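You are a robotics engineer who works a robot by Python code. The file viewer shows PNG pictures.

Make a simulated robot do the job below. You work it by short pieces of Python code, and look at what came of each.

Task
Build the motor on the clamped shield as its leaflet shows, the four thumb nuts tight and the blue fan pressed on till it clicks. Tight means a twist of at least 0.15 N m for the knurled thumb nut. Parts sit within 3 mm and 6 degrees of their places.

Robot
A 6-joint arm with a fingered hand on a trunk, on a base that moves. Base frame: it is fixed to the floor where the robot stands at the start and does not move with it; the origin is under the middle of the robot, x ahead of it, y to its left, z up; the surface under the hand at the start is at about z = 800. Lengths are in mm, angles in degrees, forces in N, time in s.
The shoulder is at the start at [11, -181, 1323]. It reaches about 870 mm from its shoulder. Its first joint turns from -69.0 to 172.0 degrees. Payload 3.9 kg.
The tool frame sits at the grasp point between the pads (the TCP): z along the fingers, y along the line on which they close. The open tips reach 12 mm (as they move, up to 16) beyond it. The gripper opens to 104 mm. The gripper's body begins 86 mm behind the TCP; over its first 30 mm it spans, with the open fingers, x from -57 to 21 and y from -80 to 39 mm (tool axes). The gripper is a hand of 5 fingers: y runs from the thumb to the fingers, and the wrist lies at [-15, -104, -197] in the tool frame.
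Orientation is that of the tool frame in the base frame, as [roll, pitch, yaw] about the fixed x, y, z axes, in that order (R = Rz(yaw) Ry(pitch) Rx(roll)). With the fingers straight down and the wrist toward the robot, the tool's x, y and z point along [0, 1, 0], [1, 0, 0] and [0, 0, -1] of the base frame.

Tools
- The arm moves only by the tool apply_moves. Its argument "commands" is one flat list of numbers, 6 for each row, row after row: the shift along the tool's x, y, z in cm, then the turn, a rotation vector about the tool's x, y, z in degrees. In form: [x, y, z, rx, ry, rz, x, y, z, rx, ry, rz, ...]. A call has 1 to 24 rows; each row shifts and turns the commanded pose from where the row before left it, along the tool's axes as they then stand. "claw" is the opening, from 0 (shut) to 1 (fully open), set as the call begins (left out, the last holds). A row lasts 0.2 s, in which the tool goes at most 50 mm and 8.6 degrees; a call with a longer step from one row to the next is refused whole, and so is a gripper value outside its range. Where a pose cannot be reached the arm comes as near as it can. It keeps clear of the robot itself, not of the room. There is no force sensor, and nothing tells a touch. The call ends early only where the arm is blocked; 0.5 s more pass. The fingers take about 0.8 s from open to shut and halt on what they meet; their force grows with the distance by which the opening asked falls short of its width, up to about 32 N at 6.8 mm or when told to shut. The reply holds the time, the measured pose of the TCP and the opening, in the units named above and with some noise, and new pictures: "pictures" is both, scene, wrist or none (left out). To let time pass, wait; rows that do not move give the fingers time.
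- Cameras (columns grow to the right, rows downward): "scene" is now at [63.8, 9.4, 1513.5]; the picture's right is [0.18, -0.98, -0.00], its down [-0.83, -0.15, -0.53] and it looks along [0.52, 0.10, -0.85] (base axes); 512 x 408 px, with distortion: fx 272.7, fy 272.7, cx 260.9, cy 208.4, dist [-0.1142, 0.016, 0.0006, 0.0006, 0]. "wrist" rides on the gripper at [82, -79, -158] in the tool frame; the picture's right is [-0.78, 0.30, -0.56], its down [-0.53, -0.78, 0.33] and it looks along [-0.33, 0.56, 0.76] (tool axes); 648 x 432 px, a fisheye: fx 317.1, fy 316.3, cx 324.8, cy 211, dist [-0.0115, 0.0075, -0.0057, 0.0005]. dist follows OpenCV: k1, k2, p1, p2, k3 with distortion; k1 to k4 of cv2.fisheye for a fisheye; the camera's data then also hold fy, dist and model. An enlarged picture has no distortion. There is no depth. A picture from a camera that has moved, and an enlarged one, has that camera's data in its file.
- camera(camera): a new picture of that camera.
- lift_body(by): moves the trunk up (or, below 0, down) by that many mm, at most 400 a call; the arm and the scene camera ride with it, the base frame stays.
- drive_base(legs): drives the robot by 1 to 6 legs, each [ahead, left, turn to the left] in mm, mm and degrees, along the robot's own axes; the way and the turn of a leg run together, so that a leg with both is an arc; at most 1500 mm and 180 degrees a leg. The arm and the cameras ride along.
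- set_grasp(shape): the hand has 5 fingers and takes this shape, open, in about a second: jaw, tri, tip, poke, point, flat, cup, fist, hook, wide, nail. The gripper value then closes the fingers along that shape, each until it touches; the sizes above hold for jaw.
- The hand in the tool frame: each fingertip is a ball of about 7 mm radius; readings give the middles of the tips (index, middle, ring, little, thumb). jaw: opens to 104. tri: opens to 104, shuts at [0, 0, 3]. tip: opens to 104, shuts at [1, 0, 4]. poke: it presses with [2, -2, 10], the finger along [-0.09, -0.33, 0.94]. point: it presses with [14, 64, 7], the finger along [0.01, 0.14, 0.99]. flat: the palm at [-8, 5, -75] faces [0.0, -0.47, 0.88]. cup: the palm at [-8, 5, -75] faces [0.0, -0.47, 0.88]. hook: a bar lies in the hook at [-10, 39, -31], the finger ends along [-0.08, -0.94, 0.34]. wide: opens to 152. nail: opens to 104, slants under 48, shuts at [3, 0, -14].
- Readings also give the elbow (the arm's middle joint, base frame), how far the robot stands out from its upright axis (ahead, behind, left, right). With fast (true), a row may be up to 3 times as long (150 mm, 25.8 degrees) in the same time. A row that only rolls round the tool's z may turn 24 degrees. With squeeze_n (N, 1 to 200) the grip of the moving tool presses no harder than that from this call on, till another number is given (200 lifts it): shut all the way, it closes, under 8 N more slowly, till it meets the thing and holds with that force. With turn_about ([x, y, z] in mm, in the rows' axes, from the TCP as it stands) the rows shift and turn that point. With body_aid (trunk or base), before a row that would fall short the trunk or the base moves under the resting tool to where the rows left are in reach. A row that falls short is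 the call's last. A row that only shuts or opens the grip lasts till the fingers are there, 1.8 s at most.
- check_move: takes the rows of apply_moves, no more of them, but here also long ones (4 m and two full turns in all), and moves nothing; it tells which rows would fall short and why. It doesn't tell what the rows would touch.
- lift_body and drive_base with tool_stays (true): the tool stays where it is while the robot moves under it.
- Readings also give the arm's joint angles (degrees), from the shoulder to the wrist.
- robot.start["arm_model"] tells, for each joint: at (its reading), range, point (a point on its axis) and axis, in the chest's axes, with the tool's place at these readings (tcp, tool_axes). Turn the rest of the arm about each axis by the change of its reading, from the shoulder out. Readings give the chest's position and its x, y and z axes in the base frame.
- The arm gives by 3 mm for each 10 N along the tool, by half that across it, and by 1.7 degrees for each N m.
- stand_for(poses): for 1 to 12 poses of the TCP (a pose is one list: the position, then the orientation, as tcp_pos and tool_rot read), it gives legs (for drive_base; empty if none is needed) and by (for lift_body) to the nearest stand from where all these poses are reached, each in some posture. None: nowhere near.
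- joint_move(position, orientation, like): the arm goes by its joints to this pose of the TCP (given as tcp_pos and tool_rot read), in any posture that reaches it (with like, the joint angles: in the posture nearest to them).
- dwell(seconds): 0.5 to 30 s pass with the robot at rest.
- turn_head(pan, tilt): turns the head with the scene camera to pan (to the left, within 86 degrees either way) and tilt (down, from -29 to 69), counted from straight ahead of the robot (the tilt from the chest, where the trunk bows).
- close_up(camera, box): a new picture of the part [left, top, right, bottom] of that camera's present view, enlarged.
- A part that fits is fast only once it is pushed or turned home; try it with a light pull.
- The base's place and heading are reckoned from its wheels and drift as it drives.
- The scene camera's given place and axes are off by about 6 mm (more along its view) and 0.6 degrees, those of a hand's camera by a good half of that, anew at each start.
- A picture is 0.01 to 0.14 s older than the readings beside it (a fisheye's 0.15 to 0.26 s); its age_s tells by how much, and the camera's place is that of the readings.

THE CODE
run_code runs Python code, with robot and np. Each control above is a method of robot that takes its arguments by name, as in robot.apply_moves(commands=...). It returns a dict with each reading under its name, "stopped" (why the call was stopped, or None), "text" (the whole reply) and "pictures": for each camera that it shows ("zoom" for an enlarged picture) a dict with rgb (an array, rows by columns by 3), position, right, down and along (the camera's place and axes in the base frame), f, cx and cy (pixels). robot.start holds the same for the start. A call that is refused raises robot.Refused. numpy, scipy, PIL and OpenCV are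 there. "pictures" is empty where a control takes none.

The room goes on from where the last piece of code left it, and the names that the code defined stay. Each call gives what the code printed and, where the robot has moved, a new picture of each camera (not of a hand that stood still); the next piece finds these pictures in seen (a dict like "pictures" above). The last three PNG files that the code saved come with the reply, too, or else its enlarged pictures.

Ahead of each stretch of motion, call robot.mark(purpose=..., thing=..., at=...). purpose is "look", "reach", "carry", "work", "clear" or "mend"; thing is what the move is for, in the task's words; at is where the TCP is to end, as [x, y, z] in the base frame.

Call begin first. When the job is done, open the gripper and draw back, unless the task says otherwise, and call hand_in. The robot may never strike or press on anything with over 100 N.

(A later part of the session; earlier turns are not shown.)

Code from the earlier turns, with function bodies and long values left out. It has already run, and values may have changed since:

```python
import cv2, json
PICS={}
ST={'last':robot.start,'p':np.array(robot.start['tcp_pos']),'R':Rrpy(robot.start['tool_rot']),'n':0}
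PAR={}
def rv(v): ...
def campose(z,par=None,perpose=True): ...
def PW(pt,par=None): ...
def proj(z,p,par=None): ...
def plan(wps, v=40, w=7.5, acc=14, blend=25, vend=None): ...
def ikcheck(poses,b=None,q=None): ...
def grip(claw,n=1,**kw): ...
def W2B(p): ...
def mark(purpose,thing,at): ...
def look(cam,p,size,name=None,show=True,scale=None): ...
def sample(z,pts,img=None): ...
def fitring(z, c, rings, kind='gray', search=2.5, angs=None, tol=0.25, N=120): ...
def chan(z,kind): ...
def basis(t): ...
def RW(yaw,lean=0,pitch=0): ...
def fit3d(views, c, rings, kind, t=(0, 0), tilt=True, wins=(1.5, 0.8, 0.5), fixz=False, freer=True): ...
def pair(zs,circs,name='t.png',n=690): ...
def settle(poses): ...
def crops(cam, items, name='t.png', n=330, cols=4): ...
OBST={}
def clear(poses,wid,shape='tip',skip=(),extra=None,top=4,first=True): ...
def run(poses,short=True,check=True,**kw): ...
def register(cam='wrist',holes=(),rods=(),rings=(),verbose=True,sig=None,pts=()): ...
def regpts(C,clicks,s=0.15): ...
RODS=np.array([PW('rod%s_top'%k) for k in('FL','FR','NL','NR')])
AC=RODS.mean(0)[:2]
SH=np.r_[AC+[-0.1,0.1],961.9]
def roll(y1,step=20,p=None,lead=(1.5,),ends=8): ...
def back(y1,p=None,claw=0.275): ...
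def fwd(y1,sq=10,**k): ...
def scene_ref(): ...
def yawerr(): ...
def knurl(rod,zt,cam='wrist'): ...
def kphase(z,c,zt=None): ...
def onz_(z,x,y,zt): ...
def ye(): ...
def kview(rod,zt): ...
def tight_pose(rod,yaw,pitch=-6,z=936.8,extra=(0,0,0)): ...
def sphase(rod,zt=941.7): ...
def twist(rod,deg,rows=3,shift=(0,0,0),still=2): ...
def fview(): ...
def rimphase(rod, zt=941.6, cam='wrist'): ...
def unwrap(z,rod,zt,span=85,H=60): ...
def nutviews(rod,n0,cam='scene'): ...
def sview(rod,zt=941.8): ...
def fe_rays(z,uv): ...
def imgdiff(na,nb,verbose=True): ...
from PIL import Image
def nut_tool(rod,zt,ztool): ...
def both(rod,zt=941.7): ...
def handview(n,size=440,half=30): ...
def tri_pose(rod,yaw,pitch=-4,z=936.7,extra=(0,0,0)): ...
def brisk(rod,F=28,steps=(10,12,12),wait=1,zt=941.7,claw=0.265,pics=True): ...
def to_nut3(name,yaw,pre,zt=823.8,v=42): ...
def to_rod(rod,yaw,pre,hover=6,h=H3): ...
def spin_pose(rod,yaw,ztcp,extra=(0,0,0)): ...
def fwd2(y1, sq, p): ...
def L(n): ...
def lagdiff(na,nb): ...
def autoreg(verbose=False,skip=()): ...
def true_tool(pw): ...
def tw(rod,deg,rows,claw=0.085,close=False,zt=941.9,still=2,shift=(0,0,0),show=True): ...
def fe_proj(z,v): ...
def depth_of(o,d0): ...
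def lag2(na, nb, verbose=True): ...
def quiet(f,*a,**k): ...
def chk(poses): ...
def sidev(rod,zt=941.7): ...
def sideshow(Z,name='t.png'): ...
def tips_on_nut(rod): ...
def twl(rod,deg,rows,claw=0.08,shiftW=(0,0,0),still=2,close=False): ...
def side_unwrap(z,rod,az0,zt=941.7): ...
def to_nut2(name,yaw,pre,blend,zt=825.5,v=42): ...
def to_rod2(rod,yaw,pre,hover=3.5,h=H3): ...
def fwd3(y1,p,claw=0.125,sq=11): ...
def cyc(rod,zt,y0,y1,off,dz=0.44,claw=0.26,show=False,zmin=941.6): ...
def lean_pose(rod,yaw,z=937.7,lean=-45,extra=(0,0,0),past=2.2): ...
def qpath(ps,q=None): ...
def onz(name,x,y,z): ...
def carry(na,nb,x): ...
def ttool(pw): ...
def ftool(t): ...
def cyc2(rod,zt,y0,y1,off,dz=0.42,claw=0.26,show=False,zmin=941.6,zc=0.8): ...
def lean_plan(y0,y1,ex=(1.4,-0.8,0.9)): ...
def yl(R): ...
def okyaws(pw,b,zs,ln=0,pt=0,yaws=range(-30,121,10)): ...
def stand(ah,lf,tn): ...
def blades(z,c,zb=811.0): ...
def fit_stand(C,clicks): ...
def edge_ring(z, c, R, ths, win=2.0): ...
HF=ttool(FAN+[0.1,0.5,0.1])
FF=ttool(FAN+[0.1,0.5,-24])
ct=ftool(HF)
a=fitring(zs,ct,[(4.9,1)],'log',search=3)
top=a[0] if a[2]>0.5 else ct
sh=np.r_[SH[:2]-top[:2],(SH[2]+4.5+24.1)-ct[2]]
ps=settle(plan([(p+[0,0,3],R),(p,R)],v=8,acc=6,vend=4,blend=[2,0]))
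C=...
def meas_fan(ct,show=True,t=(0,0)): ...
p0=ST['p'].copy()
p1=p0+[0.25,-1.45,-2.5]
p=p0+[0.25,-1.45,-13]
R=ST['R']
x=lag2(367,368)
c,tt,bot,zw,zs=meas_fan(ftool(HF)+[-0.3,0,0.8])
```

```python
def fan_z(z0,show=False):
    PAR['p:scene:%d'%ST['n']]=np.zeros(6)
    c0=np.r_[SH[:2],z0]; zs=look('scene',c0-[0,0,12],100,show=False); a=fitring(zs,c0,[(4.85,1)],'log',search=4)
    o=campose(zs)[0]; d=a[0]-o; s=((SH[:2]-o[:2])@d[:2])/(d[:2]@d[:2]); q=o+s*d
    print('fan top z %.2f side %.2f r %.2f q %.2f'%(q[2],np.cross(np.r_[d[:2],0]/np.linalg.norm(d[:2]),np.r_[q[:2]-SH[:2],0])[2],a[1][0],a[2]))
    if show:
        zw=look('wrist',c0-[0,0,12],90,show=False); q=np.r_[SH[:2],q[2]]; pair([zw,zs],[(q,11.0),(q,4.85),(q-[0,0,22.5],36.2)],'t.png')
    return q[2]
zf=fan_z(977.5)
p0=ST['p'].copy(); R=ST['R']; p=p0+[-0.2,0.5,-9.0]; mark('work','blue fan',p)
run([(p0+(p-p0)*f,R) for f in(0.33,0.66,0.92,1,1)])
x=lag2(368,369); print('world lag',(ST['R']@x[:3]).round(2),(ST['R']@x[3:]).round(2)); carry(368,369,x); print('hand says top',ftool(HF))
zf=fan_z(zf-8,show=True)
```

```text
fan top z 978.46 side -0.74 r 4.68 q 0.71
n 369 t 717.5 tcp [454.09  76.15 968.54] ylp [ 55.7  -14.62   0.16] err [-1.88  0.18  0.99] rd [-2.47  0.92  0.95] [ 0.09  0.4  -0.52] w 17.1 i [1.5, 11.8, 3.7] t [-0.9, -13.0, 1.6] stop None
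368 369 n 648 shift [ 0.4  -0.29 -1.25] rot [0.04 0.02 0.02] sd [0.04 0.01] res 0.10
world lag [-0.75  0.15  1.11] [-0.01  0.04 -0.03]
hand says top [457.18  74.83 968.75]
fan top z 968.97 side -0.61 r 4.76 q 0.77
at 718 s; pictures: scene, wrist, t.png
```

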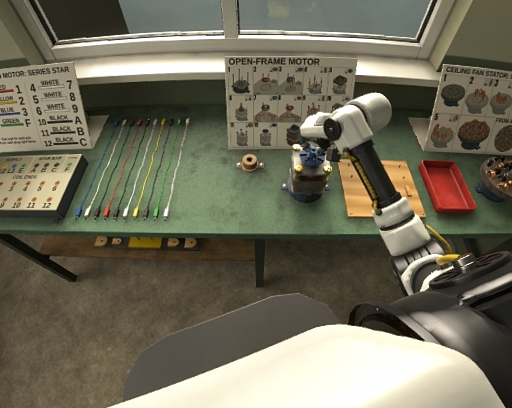

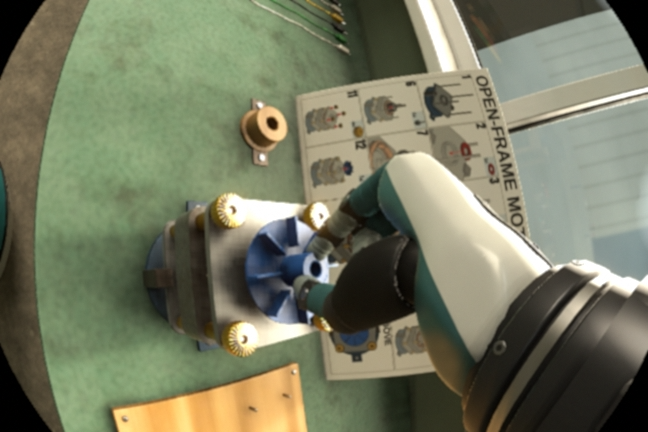

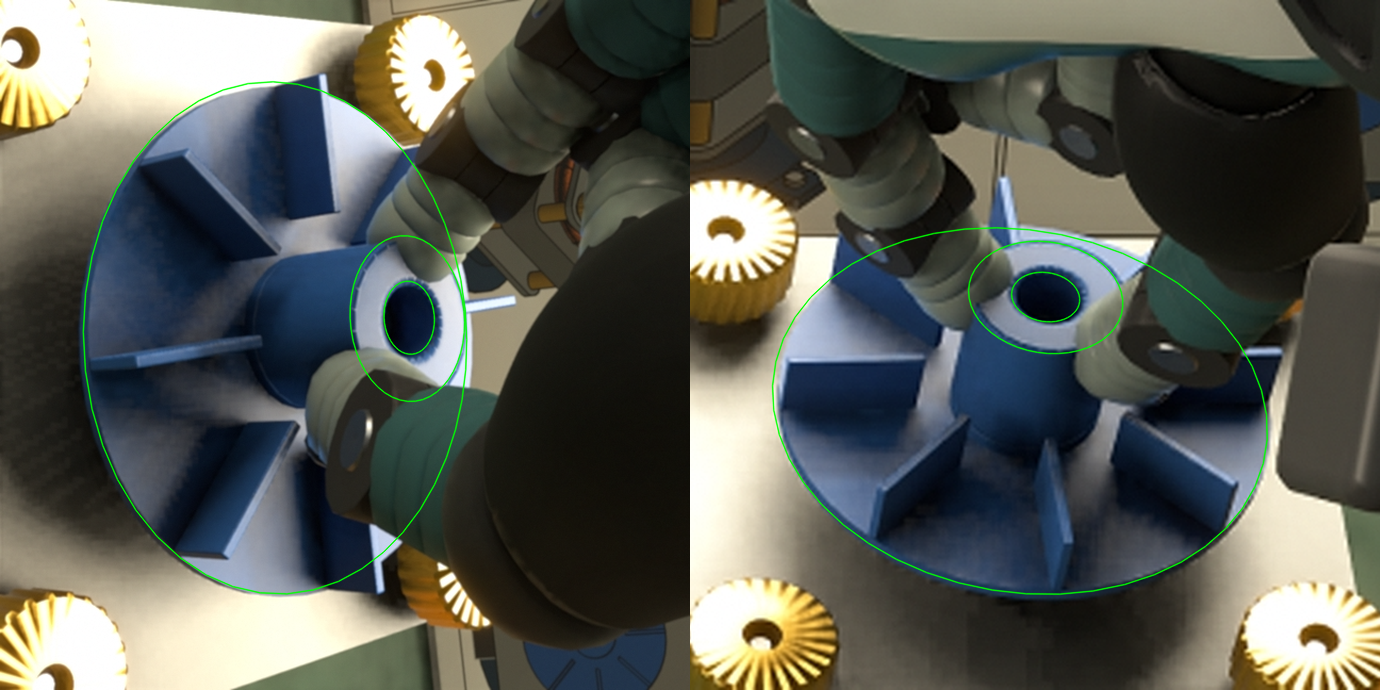

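```python
ks=[k for k in PICS if k.startswith('w310_') or k.startswith('w355_') or k.startswith('w342_')]; print(ks)
zz=[PICS[k] for k in ks if k.startswith('w310_')]; zA=zz[-1]
zB=[PICS[k] for k in PICS if k.startswith('w313_')][-1]
S0=np.r_[SH[:2],0]
def strip(z):
    o=campose(z)[0]; d=np.r_[SH[:2]-o[:2],0]; d/=np.linalg.norm(d); e=np.array([-d[1],d[0],0])
    zs_=np.arange(966,936,-0.05); xs=np.arange(12,-12,-0.05); G=S0+e*xs[None,:,None]+np.array([0,0,1.])*zs_[:,None,None]
    im=np.clip(np.asarray(sample(z,G)),0,255).astype(np.uint8)
    for h_ in range(938,966,2): y=int((966-h_)/0.05); cv2.line(im,(0,y),(60,y),(0,255,255),1); cv2.line(im,(420,y),(480,y),(0,255,255),1); cv2.putText(im,str(h_),(2,y-3),0,0.45,(0,255,255),1)
    return im
Image.fromarray(np.hstack([strip(zA)])).save('t.png')
```

```text
['w310_1243', 'w310_1244', 'w310_1245', 'w310_1246', 'w310_1247', 'w310_1248', 'w310_1249', 'w310_1250', 'w342_1342', 'w342_1343', 'w342_1344', 'w342_1345', 'w342_1346', 'w342_1347', 'w342_1348', 'w342_1349', 'w342_1350', 'w342_1351', 'w355_1369', 'w355_1370', 'w355_1371', 'w355_1372', 'w355_1373', 'w355_1374', 'w355_1375']
at 718 s; pictures: t.png
```

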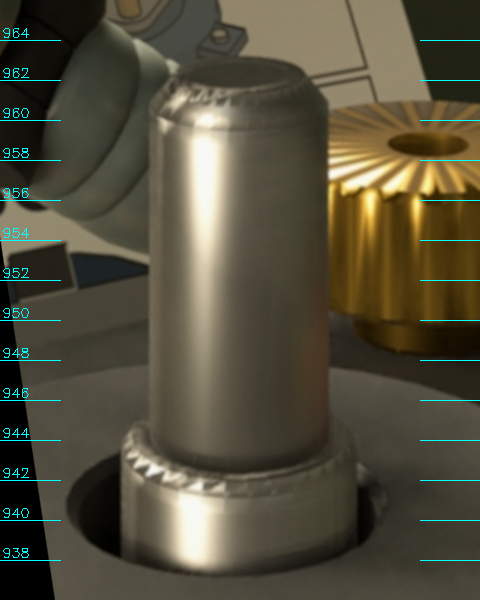

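```python
def disc_z(z0):
    # height of the fan from its disc's front rim in the scene view (on the shaft's axis)
    zs=look('scene',np.r_[SH[:2],z0-12],100,show=False); img=chan(zs,'gray'); hs=np.arange(-4,4,0.05); out=[]
    for t0 in (150,165,180,195,210):
        th=np.radians(np.arange(t0-6,t0+6.1,1.)); G=np.r_[SH[:2],z0-24]+36.3*np.stack([np.cos(th),np.sin(th),0*th],-1)[None]+hs[:,None,None]*np.array([0,0,1.])
        v=np.log(np.asarray(sample(zs,G,img)).mean(1)+8); g=np.abs(np.gradient(v)); out.append(round(z0+hs[g.argmax()],2))
    print('disc says top',out); return zs
ZS=[disc_z(969)]
p0=ST['p'].copy(); R=ST['R']; p=p0+[0,0,-7.0]; mark('work','blue fan',p)
run([(p0,R)]+[(p0+(p-p0)*f,R) for f in(0.33,0.66,1,1,1)],claw=0.125,squeeze_n=200)
x=lag2(369,370); print('world lag',(ST['R']@x[:3]).round(2),(ST['R']@x[3:]).round(2)); carry(369,370,x); print('hand says top',ftool(HF))
zf=fan_z(968.5,show=True); ZS.append(disc_z(969))
```

```text
disc says top [np.float64(969.65), np.float64(969.25), np.float64(969.05), np.float64(970.85), np.float64(970.5)]
n 370 t 719.3 tcp [454.36  77.06 965.38] ylp [ 55.7  -14.97  -0.07] err [-1.61  1.08  4.83] rd [-0.77  0.42  5.35] [ 0.07 -0.01 -0.46] w 15.0 i [1.5, 11.8, 3.7] t [-1.6, -11.9, 2.2] stop None
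369 370 n 677 shift [-0.87  0.33 -3.73] rot [-0.23 -0.35 -0.01] sd [0.04 0.01] res 0.09
world lag [0.08 0.34 3.83] [-0.01 -0.41  0.07]
hand says top [457.24  75.18 965.58]
fan top z 967.98 side -0.31 r 4.77 q 0.72
disc says top [np.float64(968.6), np.float64(968.55), np.float64(968.45), np.float64(970.5), np.float64(970.45)]
at 719 s; pictures: scene, wrist, t.png
```

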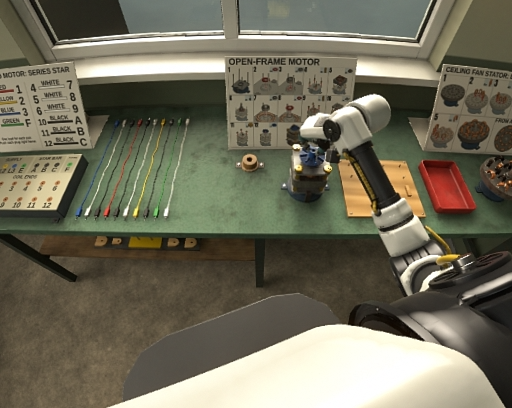

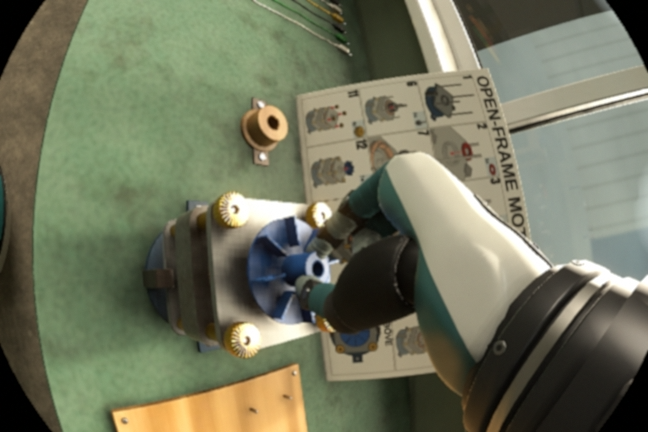

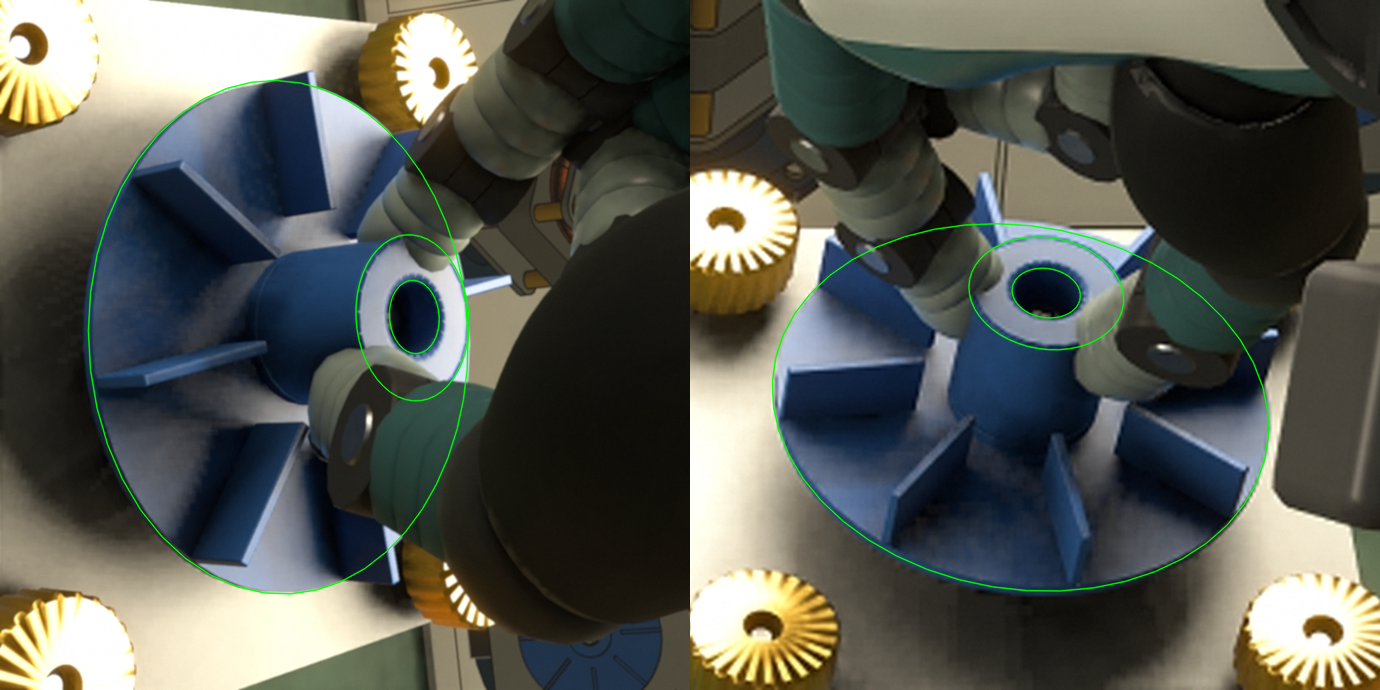

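```python
p0=ST['p'].copy(); R=ST['R']; p=p0+[0,0,-5.5]; mark('work','blue fan',p)
run([(p0+(p-p0)*f,R) for f in(0.5,1,1,1)])
x=lag2(370,371); print('world lag',(ST['R']@x[:3]).round(2),(ST['R']@x[3:]).round(2)); carry(370,371,x); print('hand says top',ftool(HF))
zf=fan_z(968,show=True); ZS.append(disc_z(969))
```

```text
n 371 t 720.2 tcp [454.    75.71 966.08] ylp [ 55.63 -15.24  -0.17] err [-1.97 -0.27 11.04] rd [-2.47  0.52 10.75] [ 0.01 -0.29 -0.5 ] w 15.7 i [1.5, 11.8, 3.7] t [-2.6, -12.0, 2.6] stop None
370 371 n 713 shift [-1.31 -0.2  -4.68] rot [-0.2  -0.3   0.03] sd [0.04 0.  ] res 0.08
world lag [-0.07 -0.19  4.86] [ 0.   -0.36  0.03]
hand says top [457.16  74.99 964.94]
fan top z 968.14 side -0.49 r 4.76 q 0.69
disc says top [np.float64(969.0), np.float64(968.75), np.float64(968.75), np.float64(970.55), np.float64(970.35)]
at 720 s; pictures: scene, wrist, t.png
```

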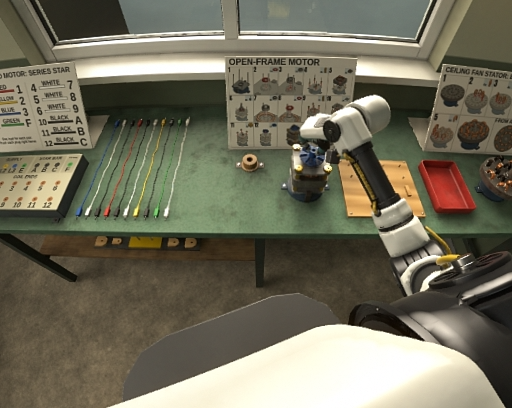

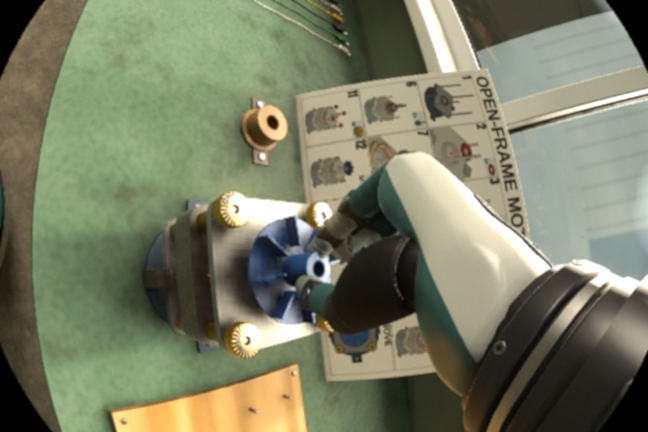

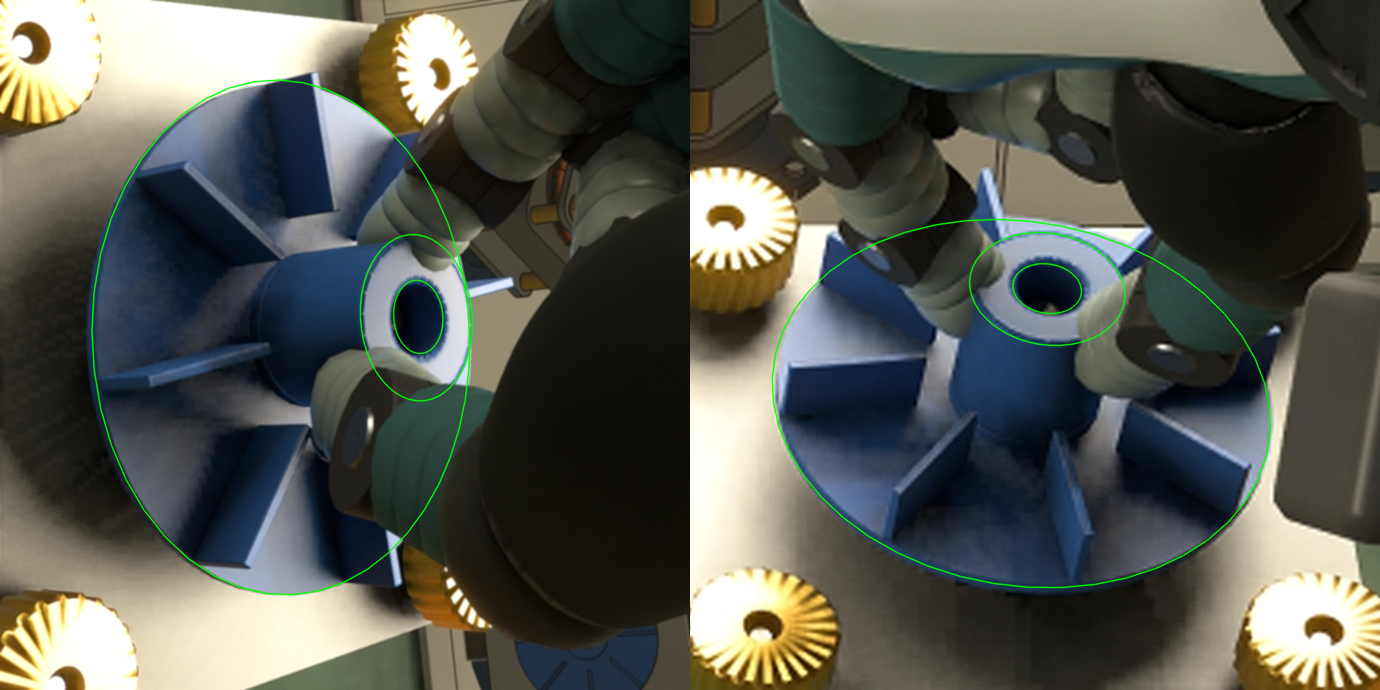

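```python
p0=ST['p'].copy(); R=ST['R']; p=p0+[0,0,14.0]; mark('work','blue fan',p)
run([(p0+(p-p0)*f,R) for f in(0.35,0.65,0.85,1,1,1)])
x=lag2(371,372); print('world lag',(ST['R']@x[:3]).round(2),(ST['R']@x[3:]).round(2)); carry(371,372,x); print('hand says top',ftool(HF))
x=lag2(368,372); print('lag against the free hand',(ST['R']@x[:3]).round(2))
zf=fan_z(968.5,show=True); ZS.append(disc_z(969)); print(ST['last']['fingertips'][0],ST['last']['fingertips'][4])
```

```text
n 372 t 721.9 tcp [454.68  75.98 967.63] ylp [ 55.69 -14.62   0.25] err [-1.28  0.   -1.42] rd [-0.17 -1.28 -2.05] [ 0.01  0.45 -0.55] w 15.8 i [1.5, 11.8, 3.7] t [1.7, -12.6, 1.8] stop None
371 372 n 675 shift [ 1.72 -0.35 11.33] rot [ 0.47  0.63 -0.06] sd [0.04 0.01] res 0.10
world lag [  0.86  -1.   -11.39] [-0.04  0.79 -0.06]
hand says top [458.01  73.98 967.55]
368 372 n 611 shift [-0.11 -0.54  1.73] rot [ 0.07  0.04 -0.02] sd [0.05 0.01] res 0.10
lag against the free hand [ 0.16 -0.75 -1.65]
fan top z 967.74 side -1.12 r 4.74 q 0.72
disc says top [np.float64(968.35), np.float64(967.95), np.float64(967.5), np.float64(969.3), np.float64(968.9)]
[1.5, 11.8, 3.7] [1.7, -12.6, 1.8]
at 722 s; pictures: scene, wrist, t.png
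```

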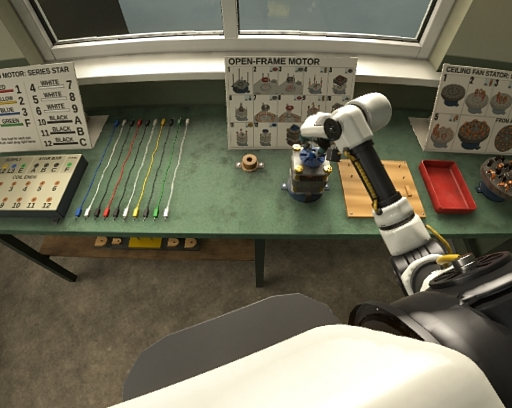

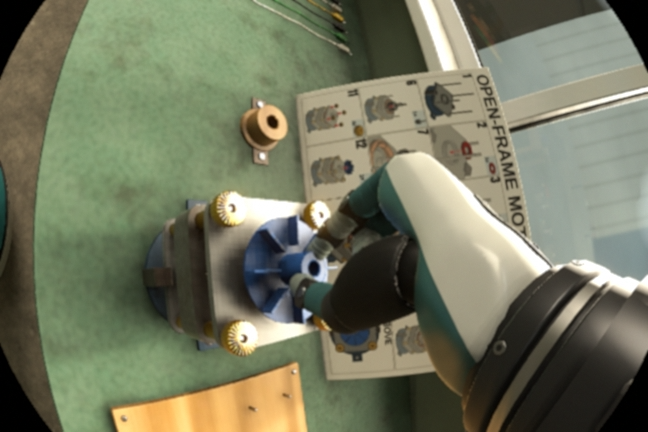

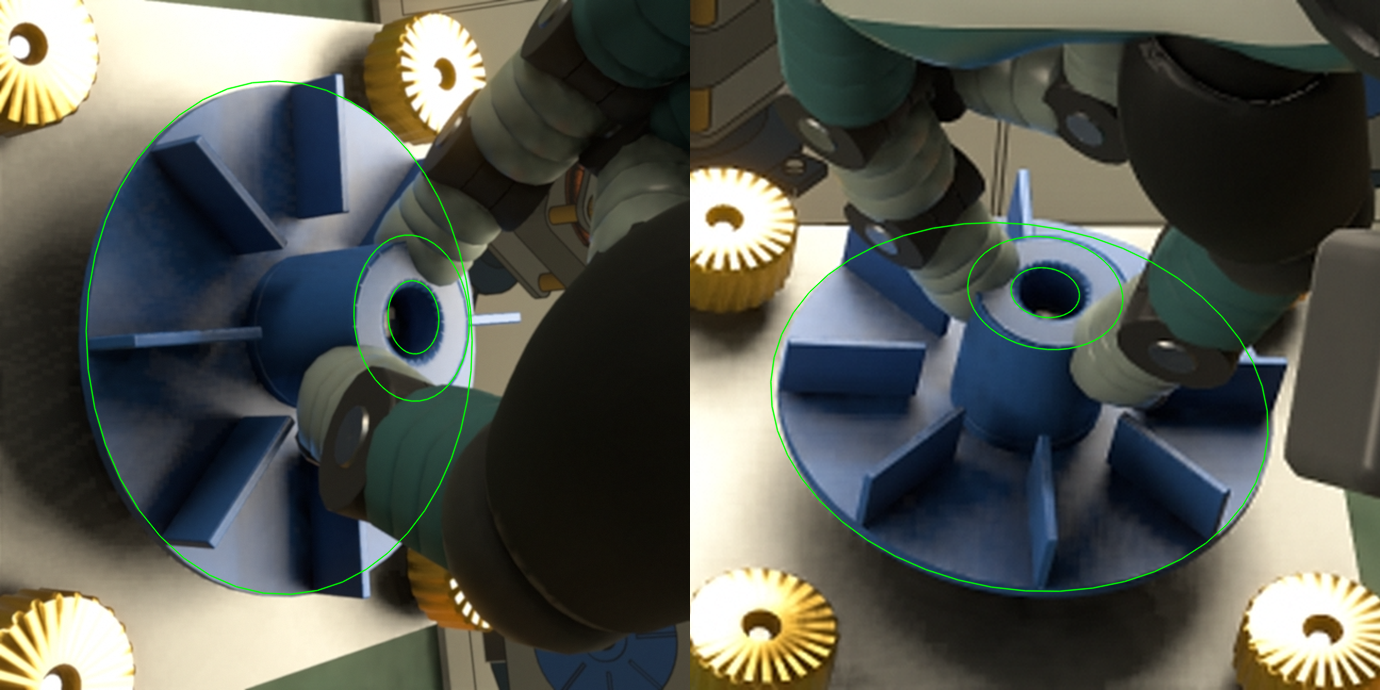

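```python
p0=ST['p'].copy(); R=ST['R']; p=p0+[-0.2,0.6,2.6]; mark('work','blue fan',p)
run([(p,R)]*3)
x=lag2(372,373); print('world lag',(ST['R']@x[:3]).round(2),(ST['R']@x[3:]).round(2)); carry(372,373,x); print('hand says top',ftool(HF))
x=lag2(368,373); print('lag against the free hand',(ST['R']@x[:3]).round(2))
zf=fan_z(968.5,show=True); ZS.append(disc_z(969)); print(ST['last']['fingertips'][0],ST['last']['fingertips'][4])
```

```text
n 373 t 723.1 tcp [454.87  77.67 970.45] ylp [ 55.67 -14.74   0.13] err [-0.89  1.09 -1.2 ] rd [-0.07 -0.28  0.45] [ 0.04  0.28 -0.54] w 13.6 i [1.1, 13.1, 3.9] t [0.3, -13.9, 3.0] stop None
372 373 n 698 shift [0.6  0.4  0.97] rot [0.01 0.01 0.03] sd [0.04 0.01] res 0.10
world lag [-0.05  0.51 -1.09] [ 0.01  0.01 -0.03]
hand says top [457.78  75.09 969.06]
368 373 n 662 shift [ 0.52 -0.15  2.72] rot [0.07 0.04 0.01] sd [0.04 0.01] res 0.09
lag against the free hand [ 0.08 -0.23 -2.76]
fan top z 967.39 side -0.54 r 4.76 q 0.71
disc says top [np.float64(967.7), np.float64(967.45), np.float64(967.4), np.float64(969.2), np.float64(968.95)]
[1.1, 13.1, 3.9] [0.3, -13.9, 3.0]
at 723 s; pictures: scene, wrist, t.png
```

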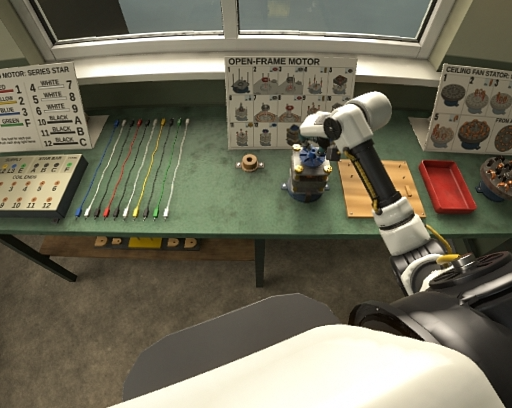

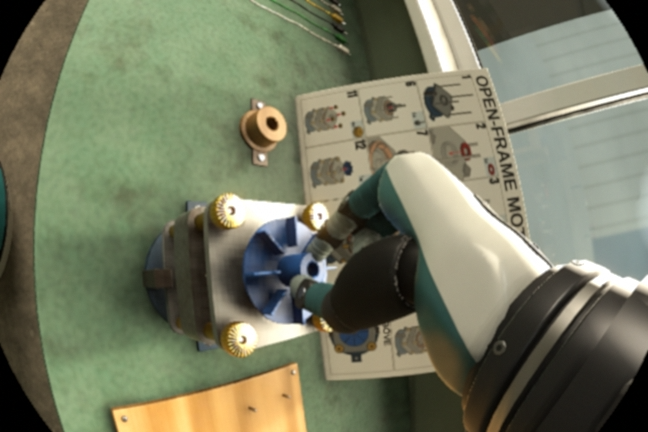

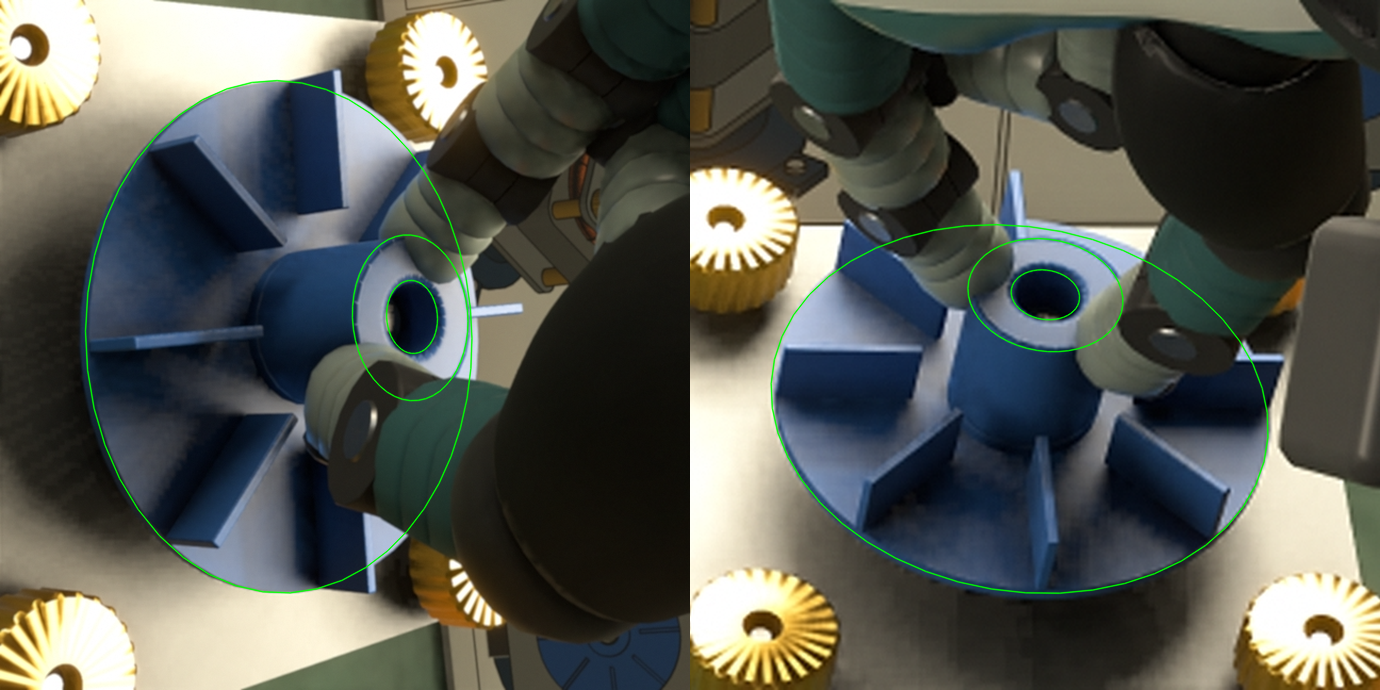

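```python
mark('clear','blue fan',ST['p']); grip(0.4,n=2,squeeze_n=200)
x=lag2(373,374); print('spring-back',(ST['R']@x[:3]).round(2),(ST['R']@x[3:]).round(2)); carry(373,374,x)
zf=fan_z(968,show=True); zs=disc_z(969); print('blades',blades(zs,SH,zf-12.8)[0])
```

```text
n 374 t 724.6 tcp [454.03  76.   972.07] ylp [ 55.7  -14.54   0.1 ] err [-1.73 -0.57  0.42] rd [-0.47 -1.08  0.15] [ 0.17  0.43 -0.5 ] w 41.6 i [-0.1, 28.3, 3.5] t [-0.5, -28.9, 3.0] stop None
373 374 n 747 shift [-0.68 -0.58 -2.47] rot [-0.07 -0.04  0.01] sd [0.04 0.  ] res 0.08
spring-back [-0.31 -0.49  2.56] [ 0.04 -0.07  0.  ]
fan top z 968.53 side 0.82 r 4.74 q 0.81
disc says top [np.float64(971.0), np.float64(971.05), np.float64(969.3), np.float64(971.5), np.float64(971.55)]
blades 42.0
at 725 s; pictures: scene, wrist, t.png
```

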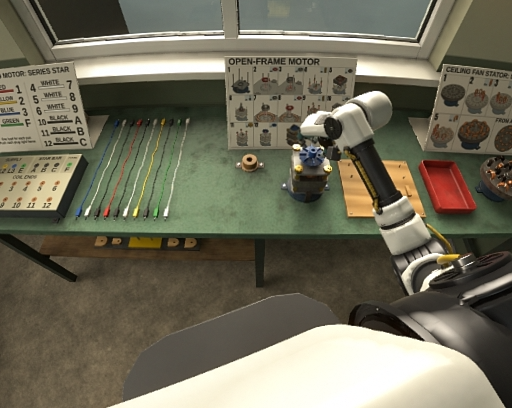

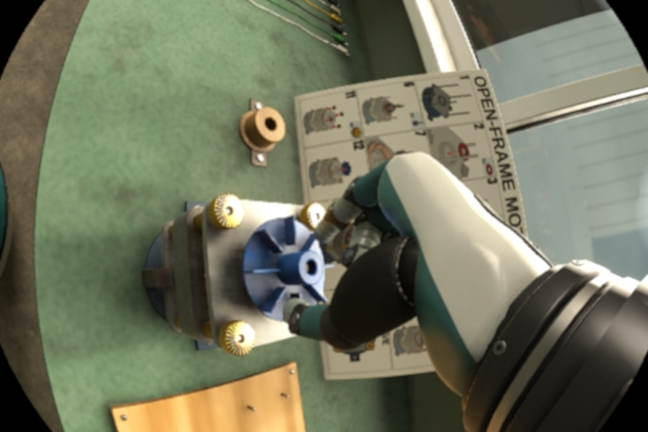

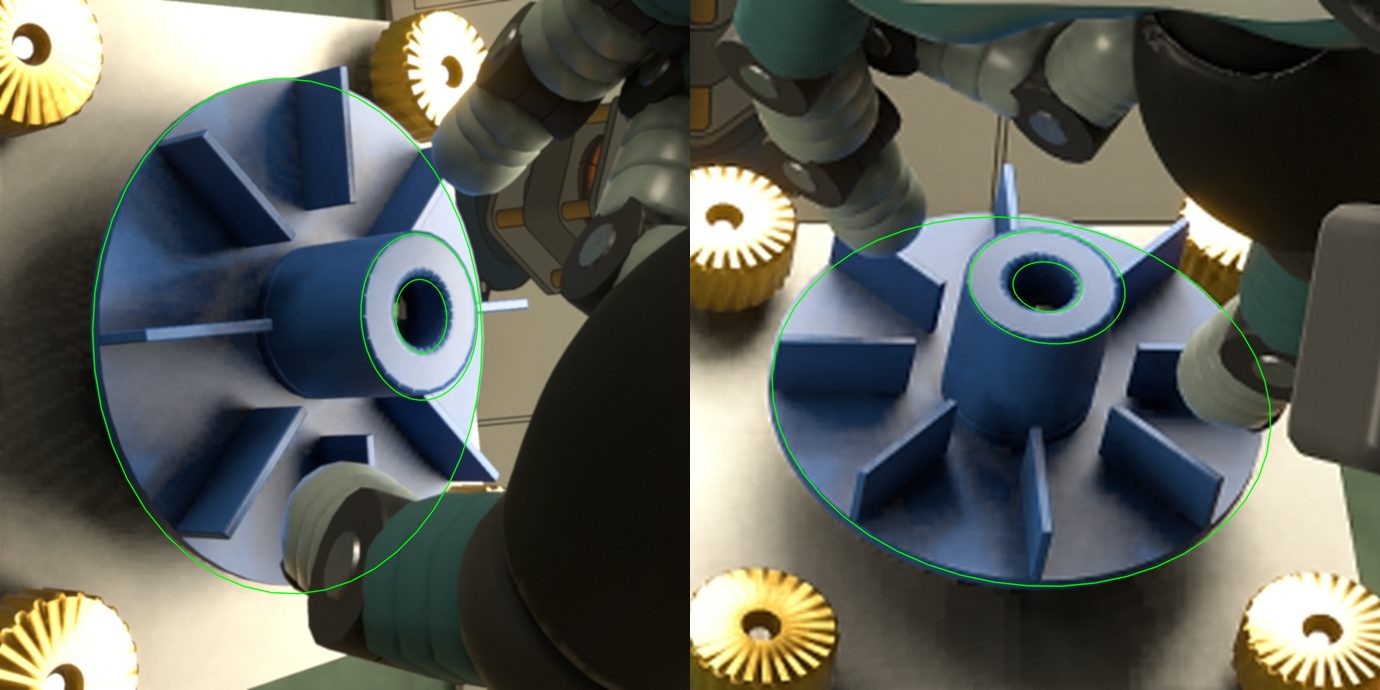

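```python
ks=[k for k in PICS if k.startswith('leaf')]; print(ks)
zl=PICS['leaf_fin']; print(zl['rgb'].shape)
# clicks in the 1024-wide enlargement of the leaflet's finished view: nut tops, then clamp/foot points
img={'L':(347,178),'N':(543,254),'R':(692,146),'F':(497,68)}
fan_top=(523,92); 
# the four nut tops lie in one plane: their diagonals cross on the axis
import itertools
def inter(a,b,c,d):
    a,b,c,d=map(np.array,(a,b,c,d)); t=np.linalg.solve(np.c_[b-a,c-d],c-a); return a+t[0]*(b-a)
ctr=inter(img['L'],img['R'],img['N'],img['F']); print('axis at the nut tops',ctr)
# affine view: horizontal scale from the diagonals, vertical from the elevation
A=np.c_[(np.array(img['R'])-img['L'])/113.14,(np.array(img['F'])-img['N'])/113.14]; print(A, np.linalg.svd(A)[1])
Image.fromarray(cv2.resize(zl['rgb'],None,fx=3,fy=3,interpolation=cv2.INTER_CUBIC)[:900,400:1250]).save('t.png')
```

```text
['leafw', 'leaf_last', 'leaf_fin', 'leaf_top']
(410, 512, 3)
axis at the nut tops [520.23 161.93]
[[ 3.05 -0.41]
 [-0.28 -1.64]] [3.08 1.67]
at 725 s; pictures: t.png
```

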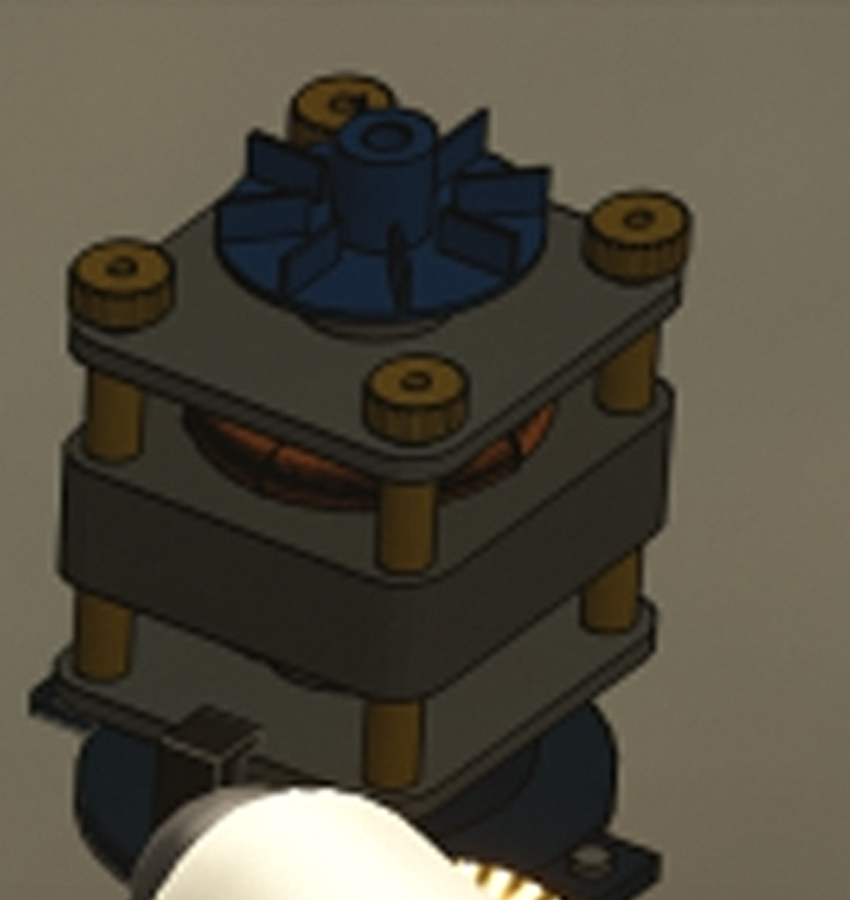

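```python
OBST['fanhub']=(SH[0],SH[1],12,968.5); OBST['fandisc']=(SH[0],SH[1],37,955.6)
R=RW(62,-22); p=W2B(np.array([415,-50,1035.]))
ps=plan([(ST['p']+[0,0,42],ST['R']),(p,R)],v=40,w=7.5,acc=11,vend=10,blend=[20,0]); c=ikcheck(ps); print(c,len(ps)); cl=clear(ps,45,'tip',top=4); t=chk(ps); print(t)
if c['margin']>3 and c['sing']>18 and cl>3 and t.startswith('every'):
    mark('clear','blue fan',p); run(settle(ps),claw=0.7)
    zf=fan_z(968); zs=look('scene',np.r_[SH[:2],900],230); zw=look('wrist',np.r_[SH[:2],925],170)
```

```text
{'margin': np.float64(21.9), 'sing': 2, 'err': np.float64(106.3), 'dq': np.float64(79.2), 'q': array([-44., 125.,   0., 118.,  76.,   3.,  -2.])} 8
clear [('fanhub', (12.4, 'index', 0.0)), ('fandisc', (14.5, 'index', 0.0)), ('shaft', (21.9, 'index', 0.0)), ('hub', (30.6, 'index', 0.0))]
would fall short: row 6, 7, 8 (row 6: the arm can't take that pose from this posture; short by 26.0 mm and 2.0 degrees; the last pose is in reach with the trunk moved by -350.0 mm; with body_aid the robot looks for a place from which the rows are in reach)
fingertips at the last pose, as now bent (base frame): [[426.0, -24.0, 1032.0], [400.0, -47.0, 1082.0], [410.0, -55.0, 1097.0], [416.0, -60.0, 1107.0], [398.0, -74.0, 1033.0]]
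at 725 s; pictures: scene, wrist
```

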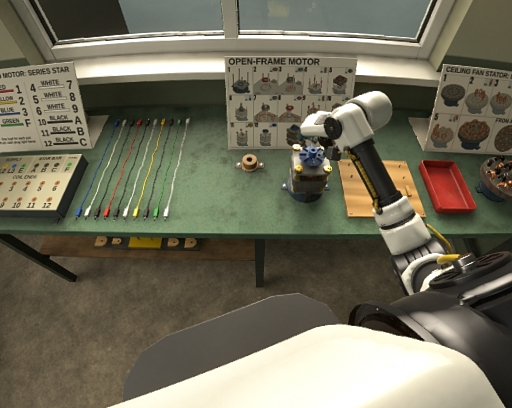

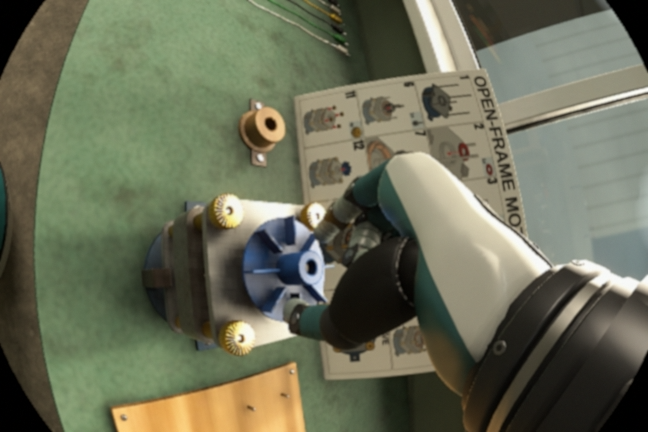

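```python
best=None
for pw in ((430,-30,1030),(410,20,1050),(400,60,1060),(440,-60,1010),(420,75,1075),(450,-20,1040)):
    for yaw,ln in ((56,-15),(70,-15),(85,-15),(70,-5)):
        R=RW(yaw,ln); p=W2B(np.array(pw,float))
        ps=plan([(ST['p']+[0,0,42],ST['R']),(p,R)],v=40,w=7.5,acc=11,vend=10,blend=[20,0]); c=ikcheck(ps)
        ok=c['margin']>4 and c['sing']>30 and c['err']<.3 and c['dq']<14
        if ok: print(pw,yaw,ln,c['margin'],c['sing'],c['dq'],len(ps))
        if ok and best is None: best=(p,ps)
p,ps=best; cl=clear(ps,75,'tip',top=4); t=chk(ps); print(t)
if cl>3 and t.startswith('every'):
    mark('clear','blue fan',p); run(settle(ps),claw=1.0)
    zf=fan_z(968); zs=look('scene',np.r_[SH[:2],900],230); zw=look('wrist',np.r_[SH[:2],925],170)
```

```text
(400, 60, 1060) 85 -15 25.1 34 10.0 8
(400, 60, 1060) 70 -5 26.7 40 12.4 7
(440, -60, 1010) 70 -5 33.0 37 13.8 8
(420, 75, 1075) 56 -15 19.9 44 4.8 6
(420, 75, 1075) 70 -15 23.2 44 8.1 6
(420, 75, 1075) 85 -15 28.6 49 8.8 8
(420, 75, 1075) 70 -5 28.3 52 10.9 7
(450, -20, 1040) 85 -15 32.8 41 13.0 8
clear [('fandisc', (11.9, 'index', 0.0)), ('nutFL', (24.2, 'index', 0.0)), ('nutNR', (24.5, 'thumb', 0.0)), ('fanhub', (25.7, 'index', 0.0))]
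every row is in reach
fingertips at the last pose, as now bent (base frame): [[401.0, 90.0, 1057.0], [392.0, 59.0, 1108.0], [406.0, 54.0, 1121.0], [415.0, 53.0, 1130.0], [395.0, 33.0, 1058.0]]
n 375 t 726.7 tcp [ 396.34   63.03 1062.03] ylp [ 84.04 -14.89   0.22] err [-1.84  1.35  2.03] rd [-1.68 -0.17  1.6 ] [-0.2   0.13 -0.89] w 91.0 i [-0.5, 57.0, 2.7] t [0.6, -59.2, 1.5] stop None
fan top z 968.53 side 0.75 r 4.74 q 0.85
at 728 s; pictures: scene, wrist, s375_1449.png, w375_1450.png
```

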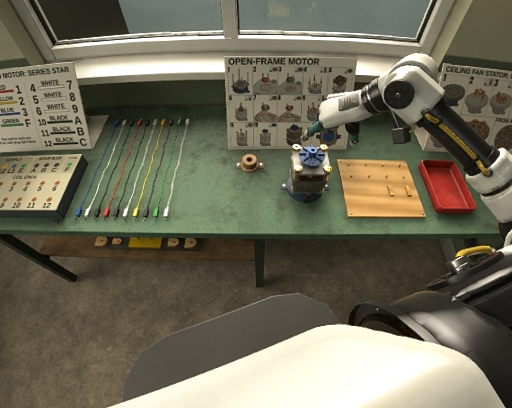

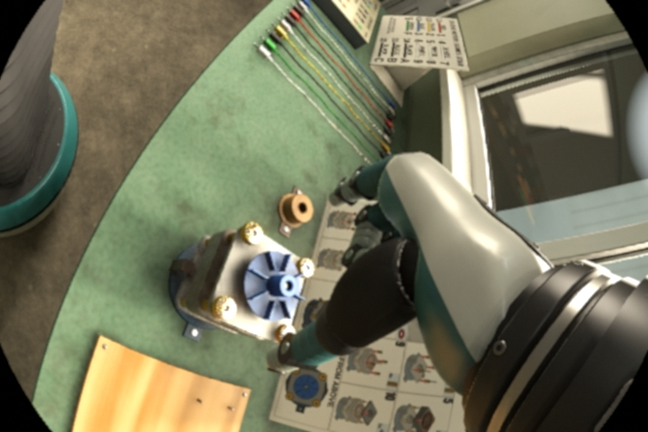

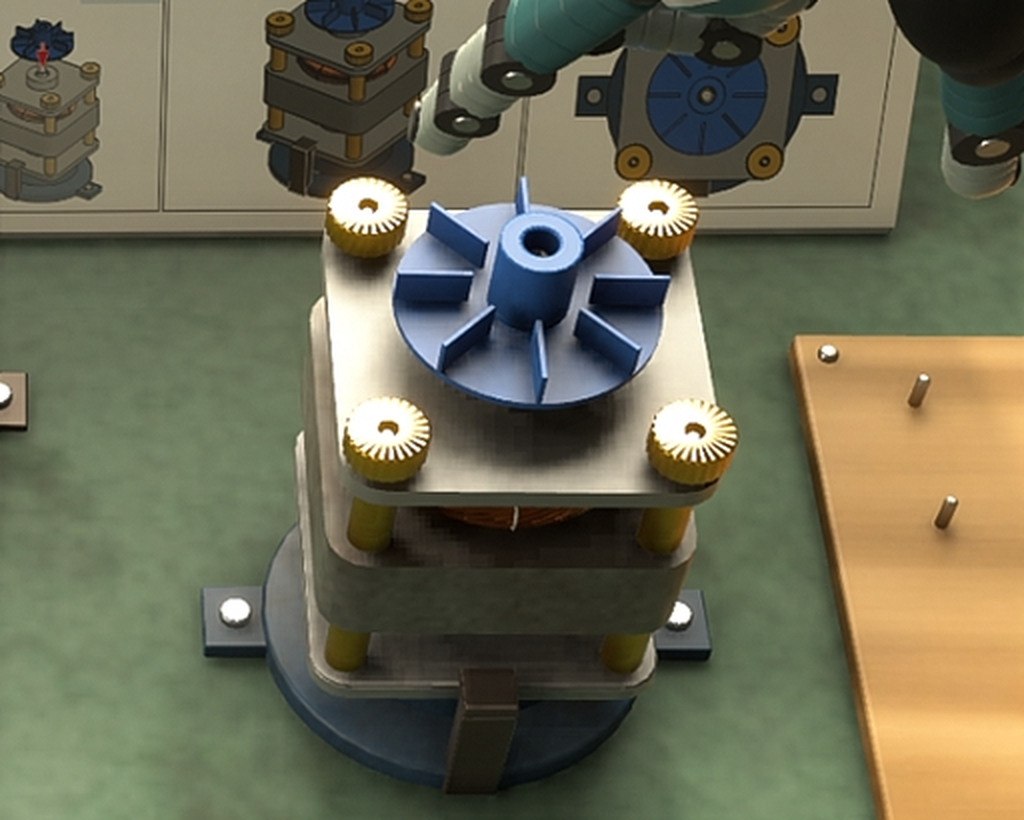

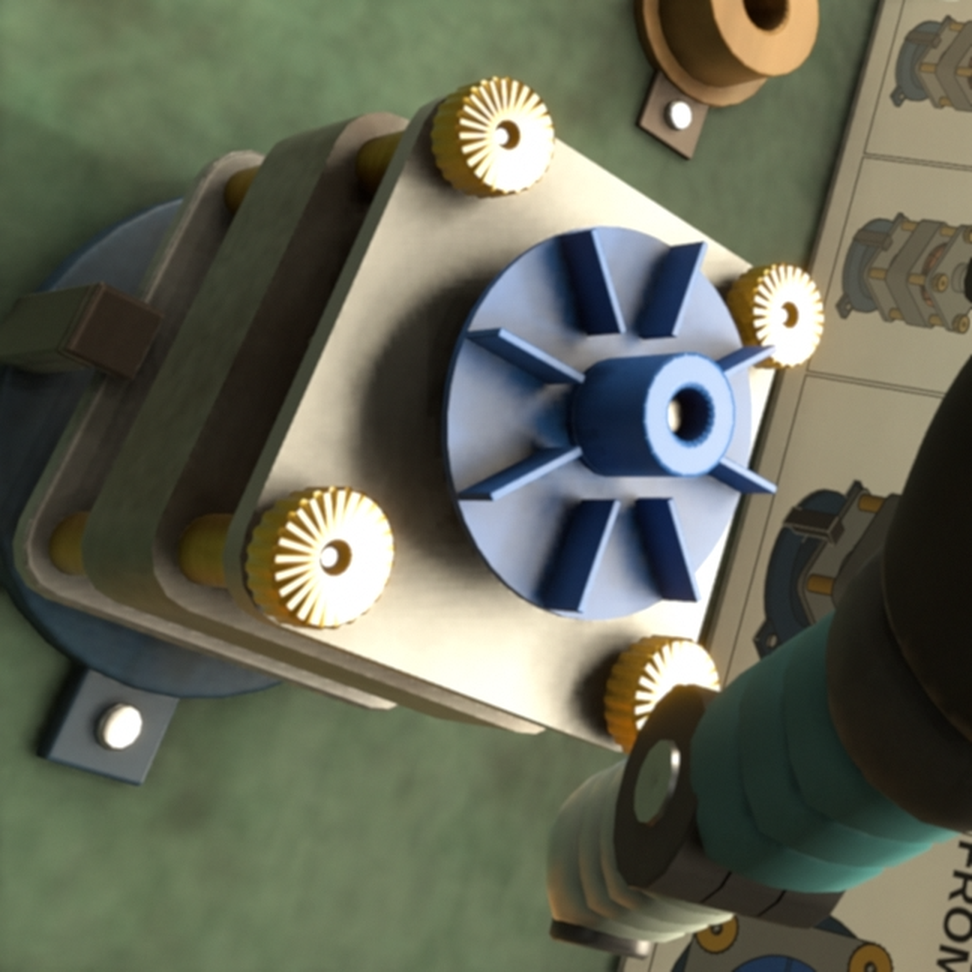

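```python
M=[]
for i in (0,2,3):
    c0=np.r_[RODS[i][:2],941.7]; z=look('wrist',c0,45,show=False); a=fitring(z,c0,[(2.78,1)],'log',search=4); print(i,a[0]-c0,a[2]); M.append(('pt',z,c0,proj(z,a[0]),0.15))
for nm in ('screwR','rscrew'):
    c0=PW(nm); z=look('wrist',c0,45,show=False); a=fitring(z,c0,[(4.3,-1)],'log',search=5); print(nm,a[0]-c0,a[1],a[2])
    if a[2]>0.6: M.append(('pt',z,c0,proj(z,a[0]),0.3))
register('wrist',pts=M,sig=[1.5,1.5,1.5,.3,.3,.3]); PAR['p:scene:%d'%ST['n']]=np.zeros(6)
c,tt,bot,zw,zs=meas_fan(np.r_[SH[0]+0.4,SH[1]+0.7,968.1]); print('off the axis',c[:2]-AC[:2], ST['last']['gripper_width'])
```

```text
0 [ 0.62 -2.11  0.  ] 0.8083333333333333
2 [ 0.57 -1.92  0.  ] 0.8333333333333334
3 [ 0.6  -1.89  0.  ] 0.9333333333333333
screwR [ 0.97 -2.39  0.  ] [4.16] 1.0
rscrew [ 1.2  -2.38  0.  ] [4.27] 0.9333333333333333
reg wrist [-0.28  1.58  0.05  0.14  0.14  0.1 ] res [ 0.53 -0.33 -0.05  0.37 -0.22 -0.02 -0.05 -0.4  -0.37  0.21]
top [458.66  75.82 967.9 ] tilt [ 1.   -0.59] r [10.43  4.7  35.73] q 0.5 mouth-shaft [  1.32   0.93 -18.  ]
off the axis [0.98 0.61] 91.0
at 731 s; pictures: t.png
```

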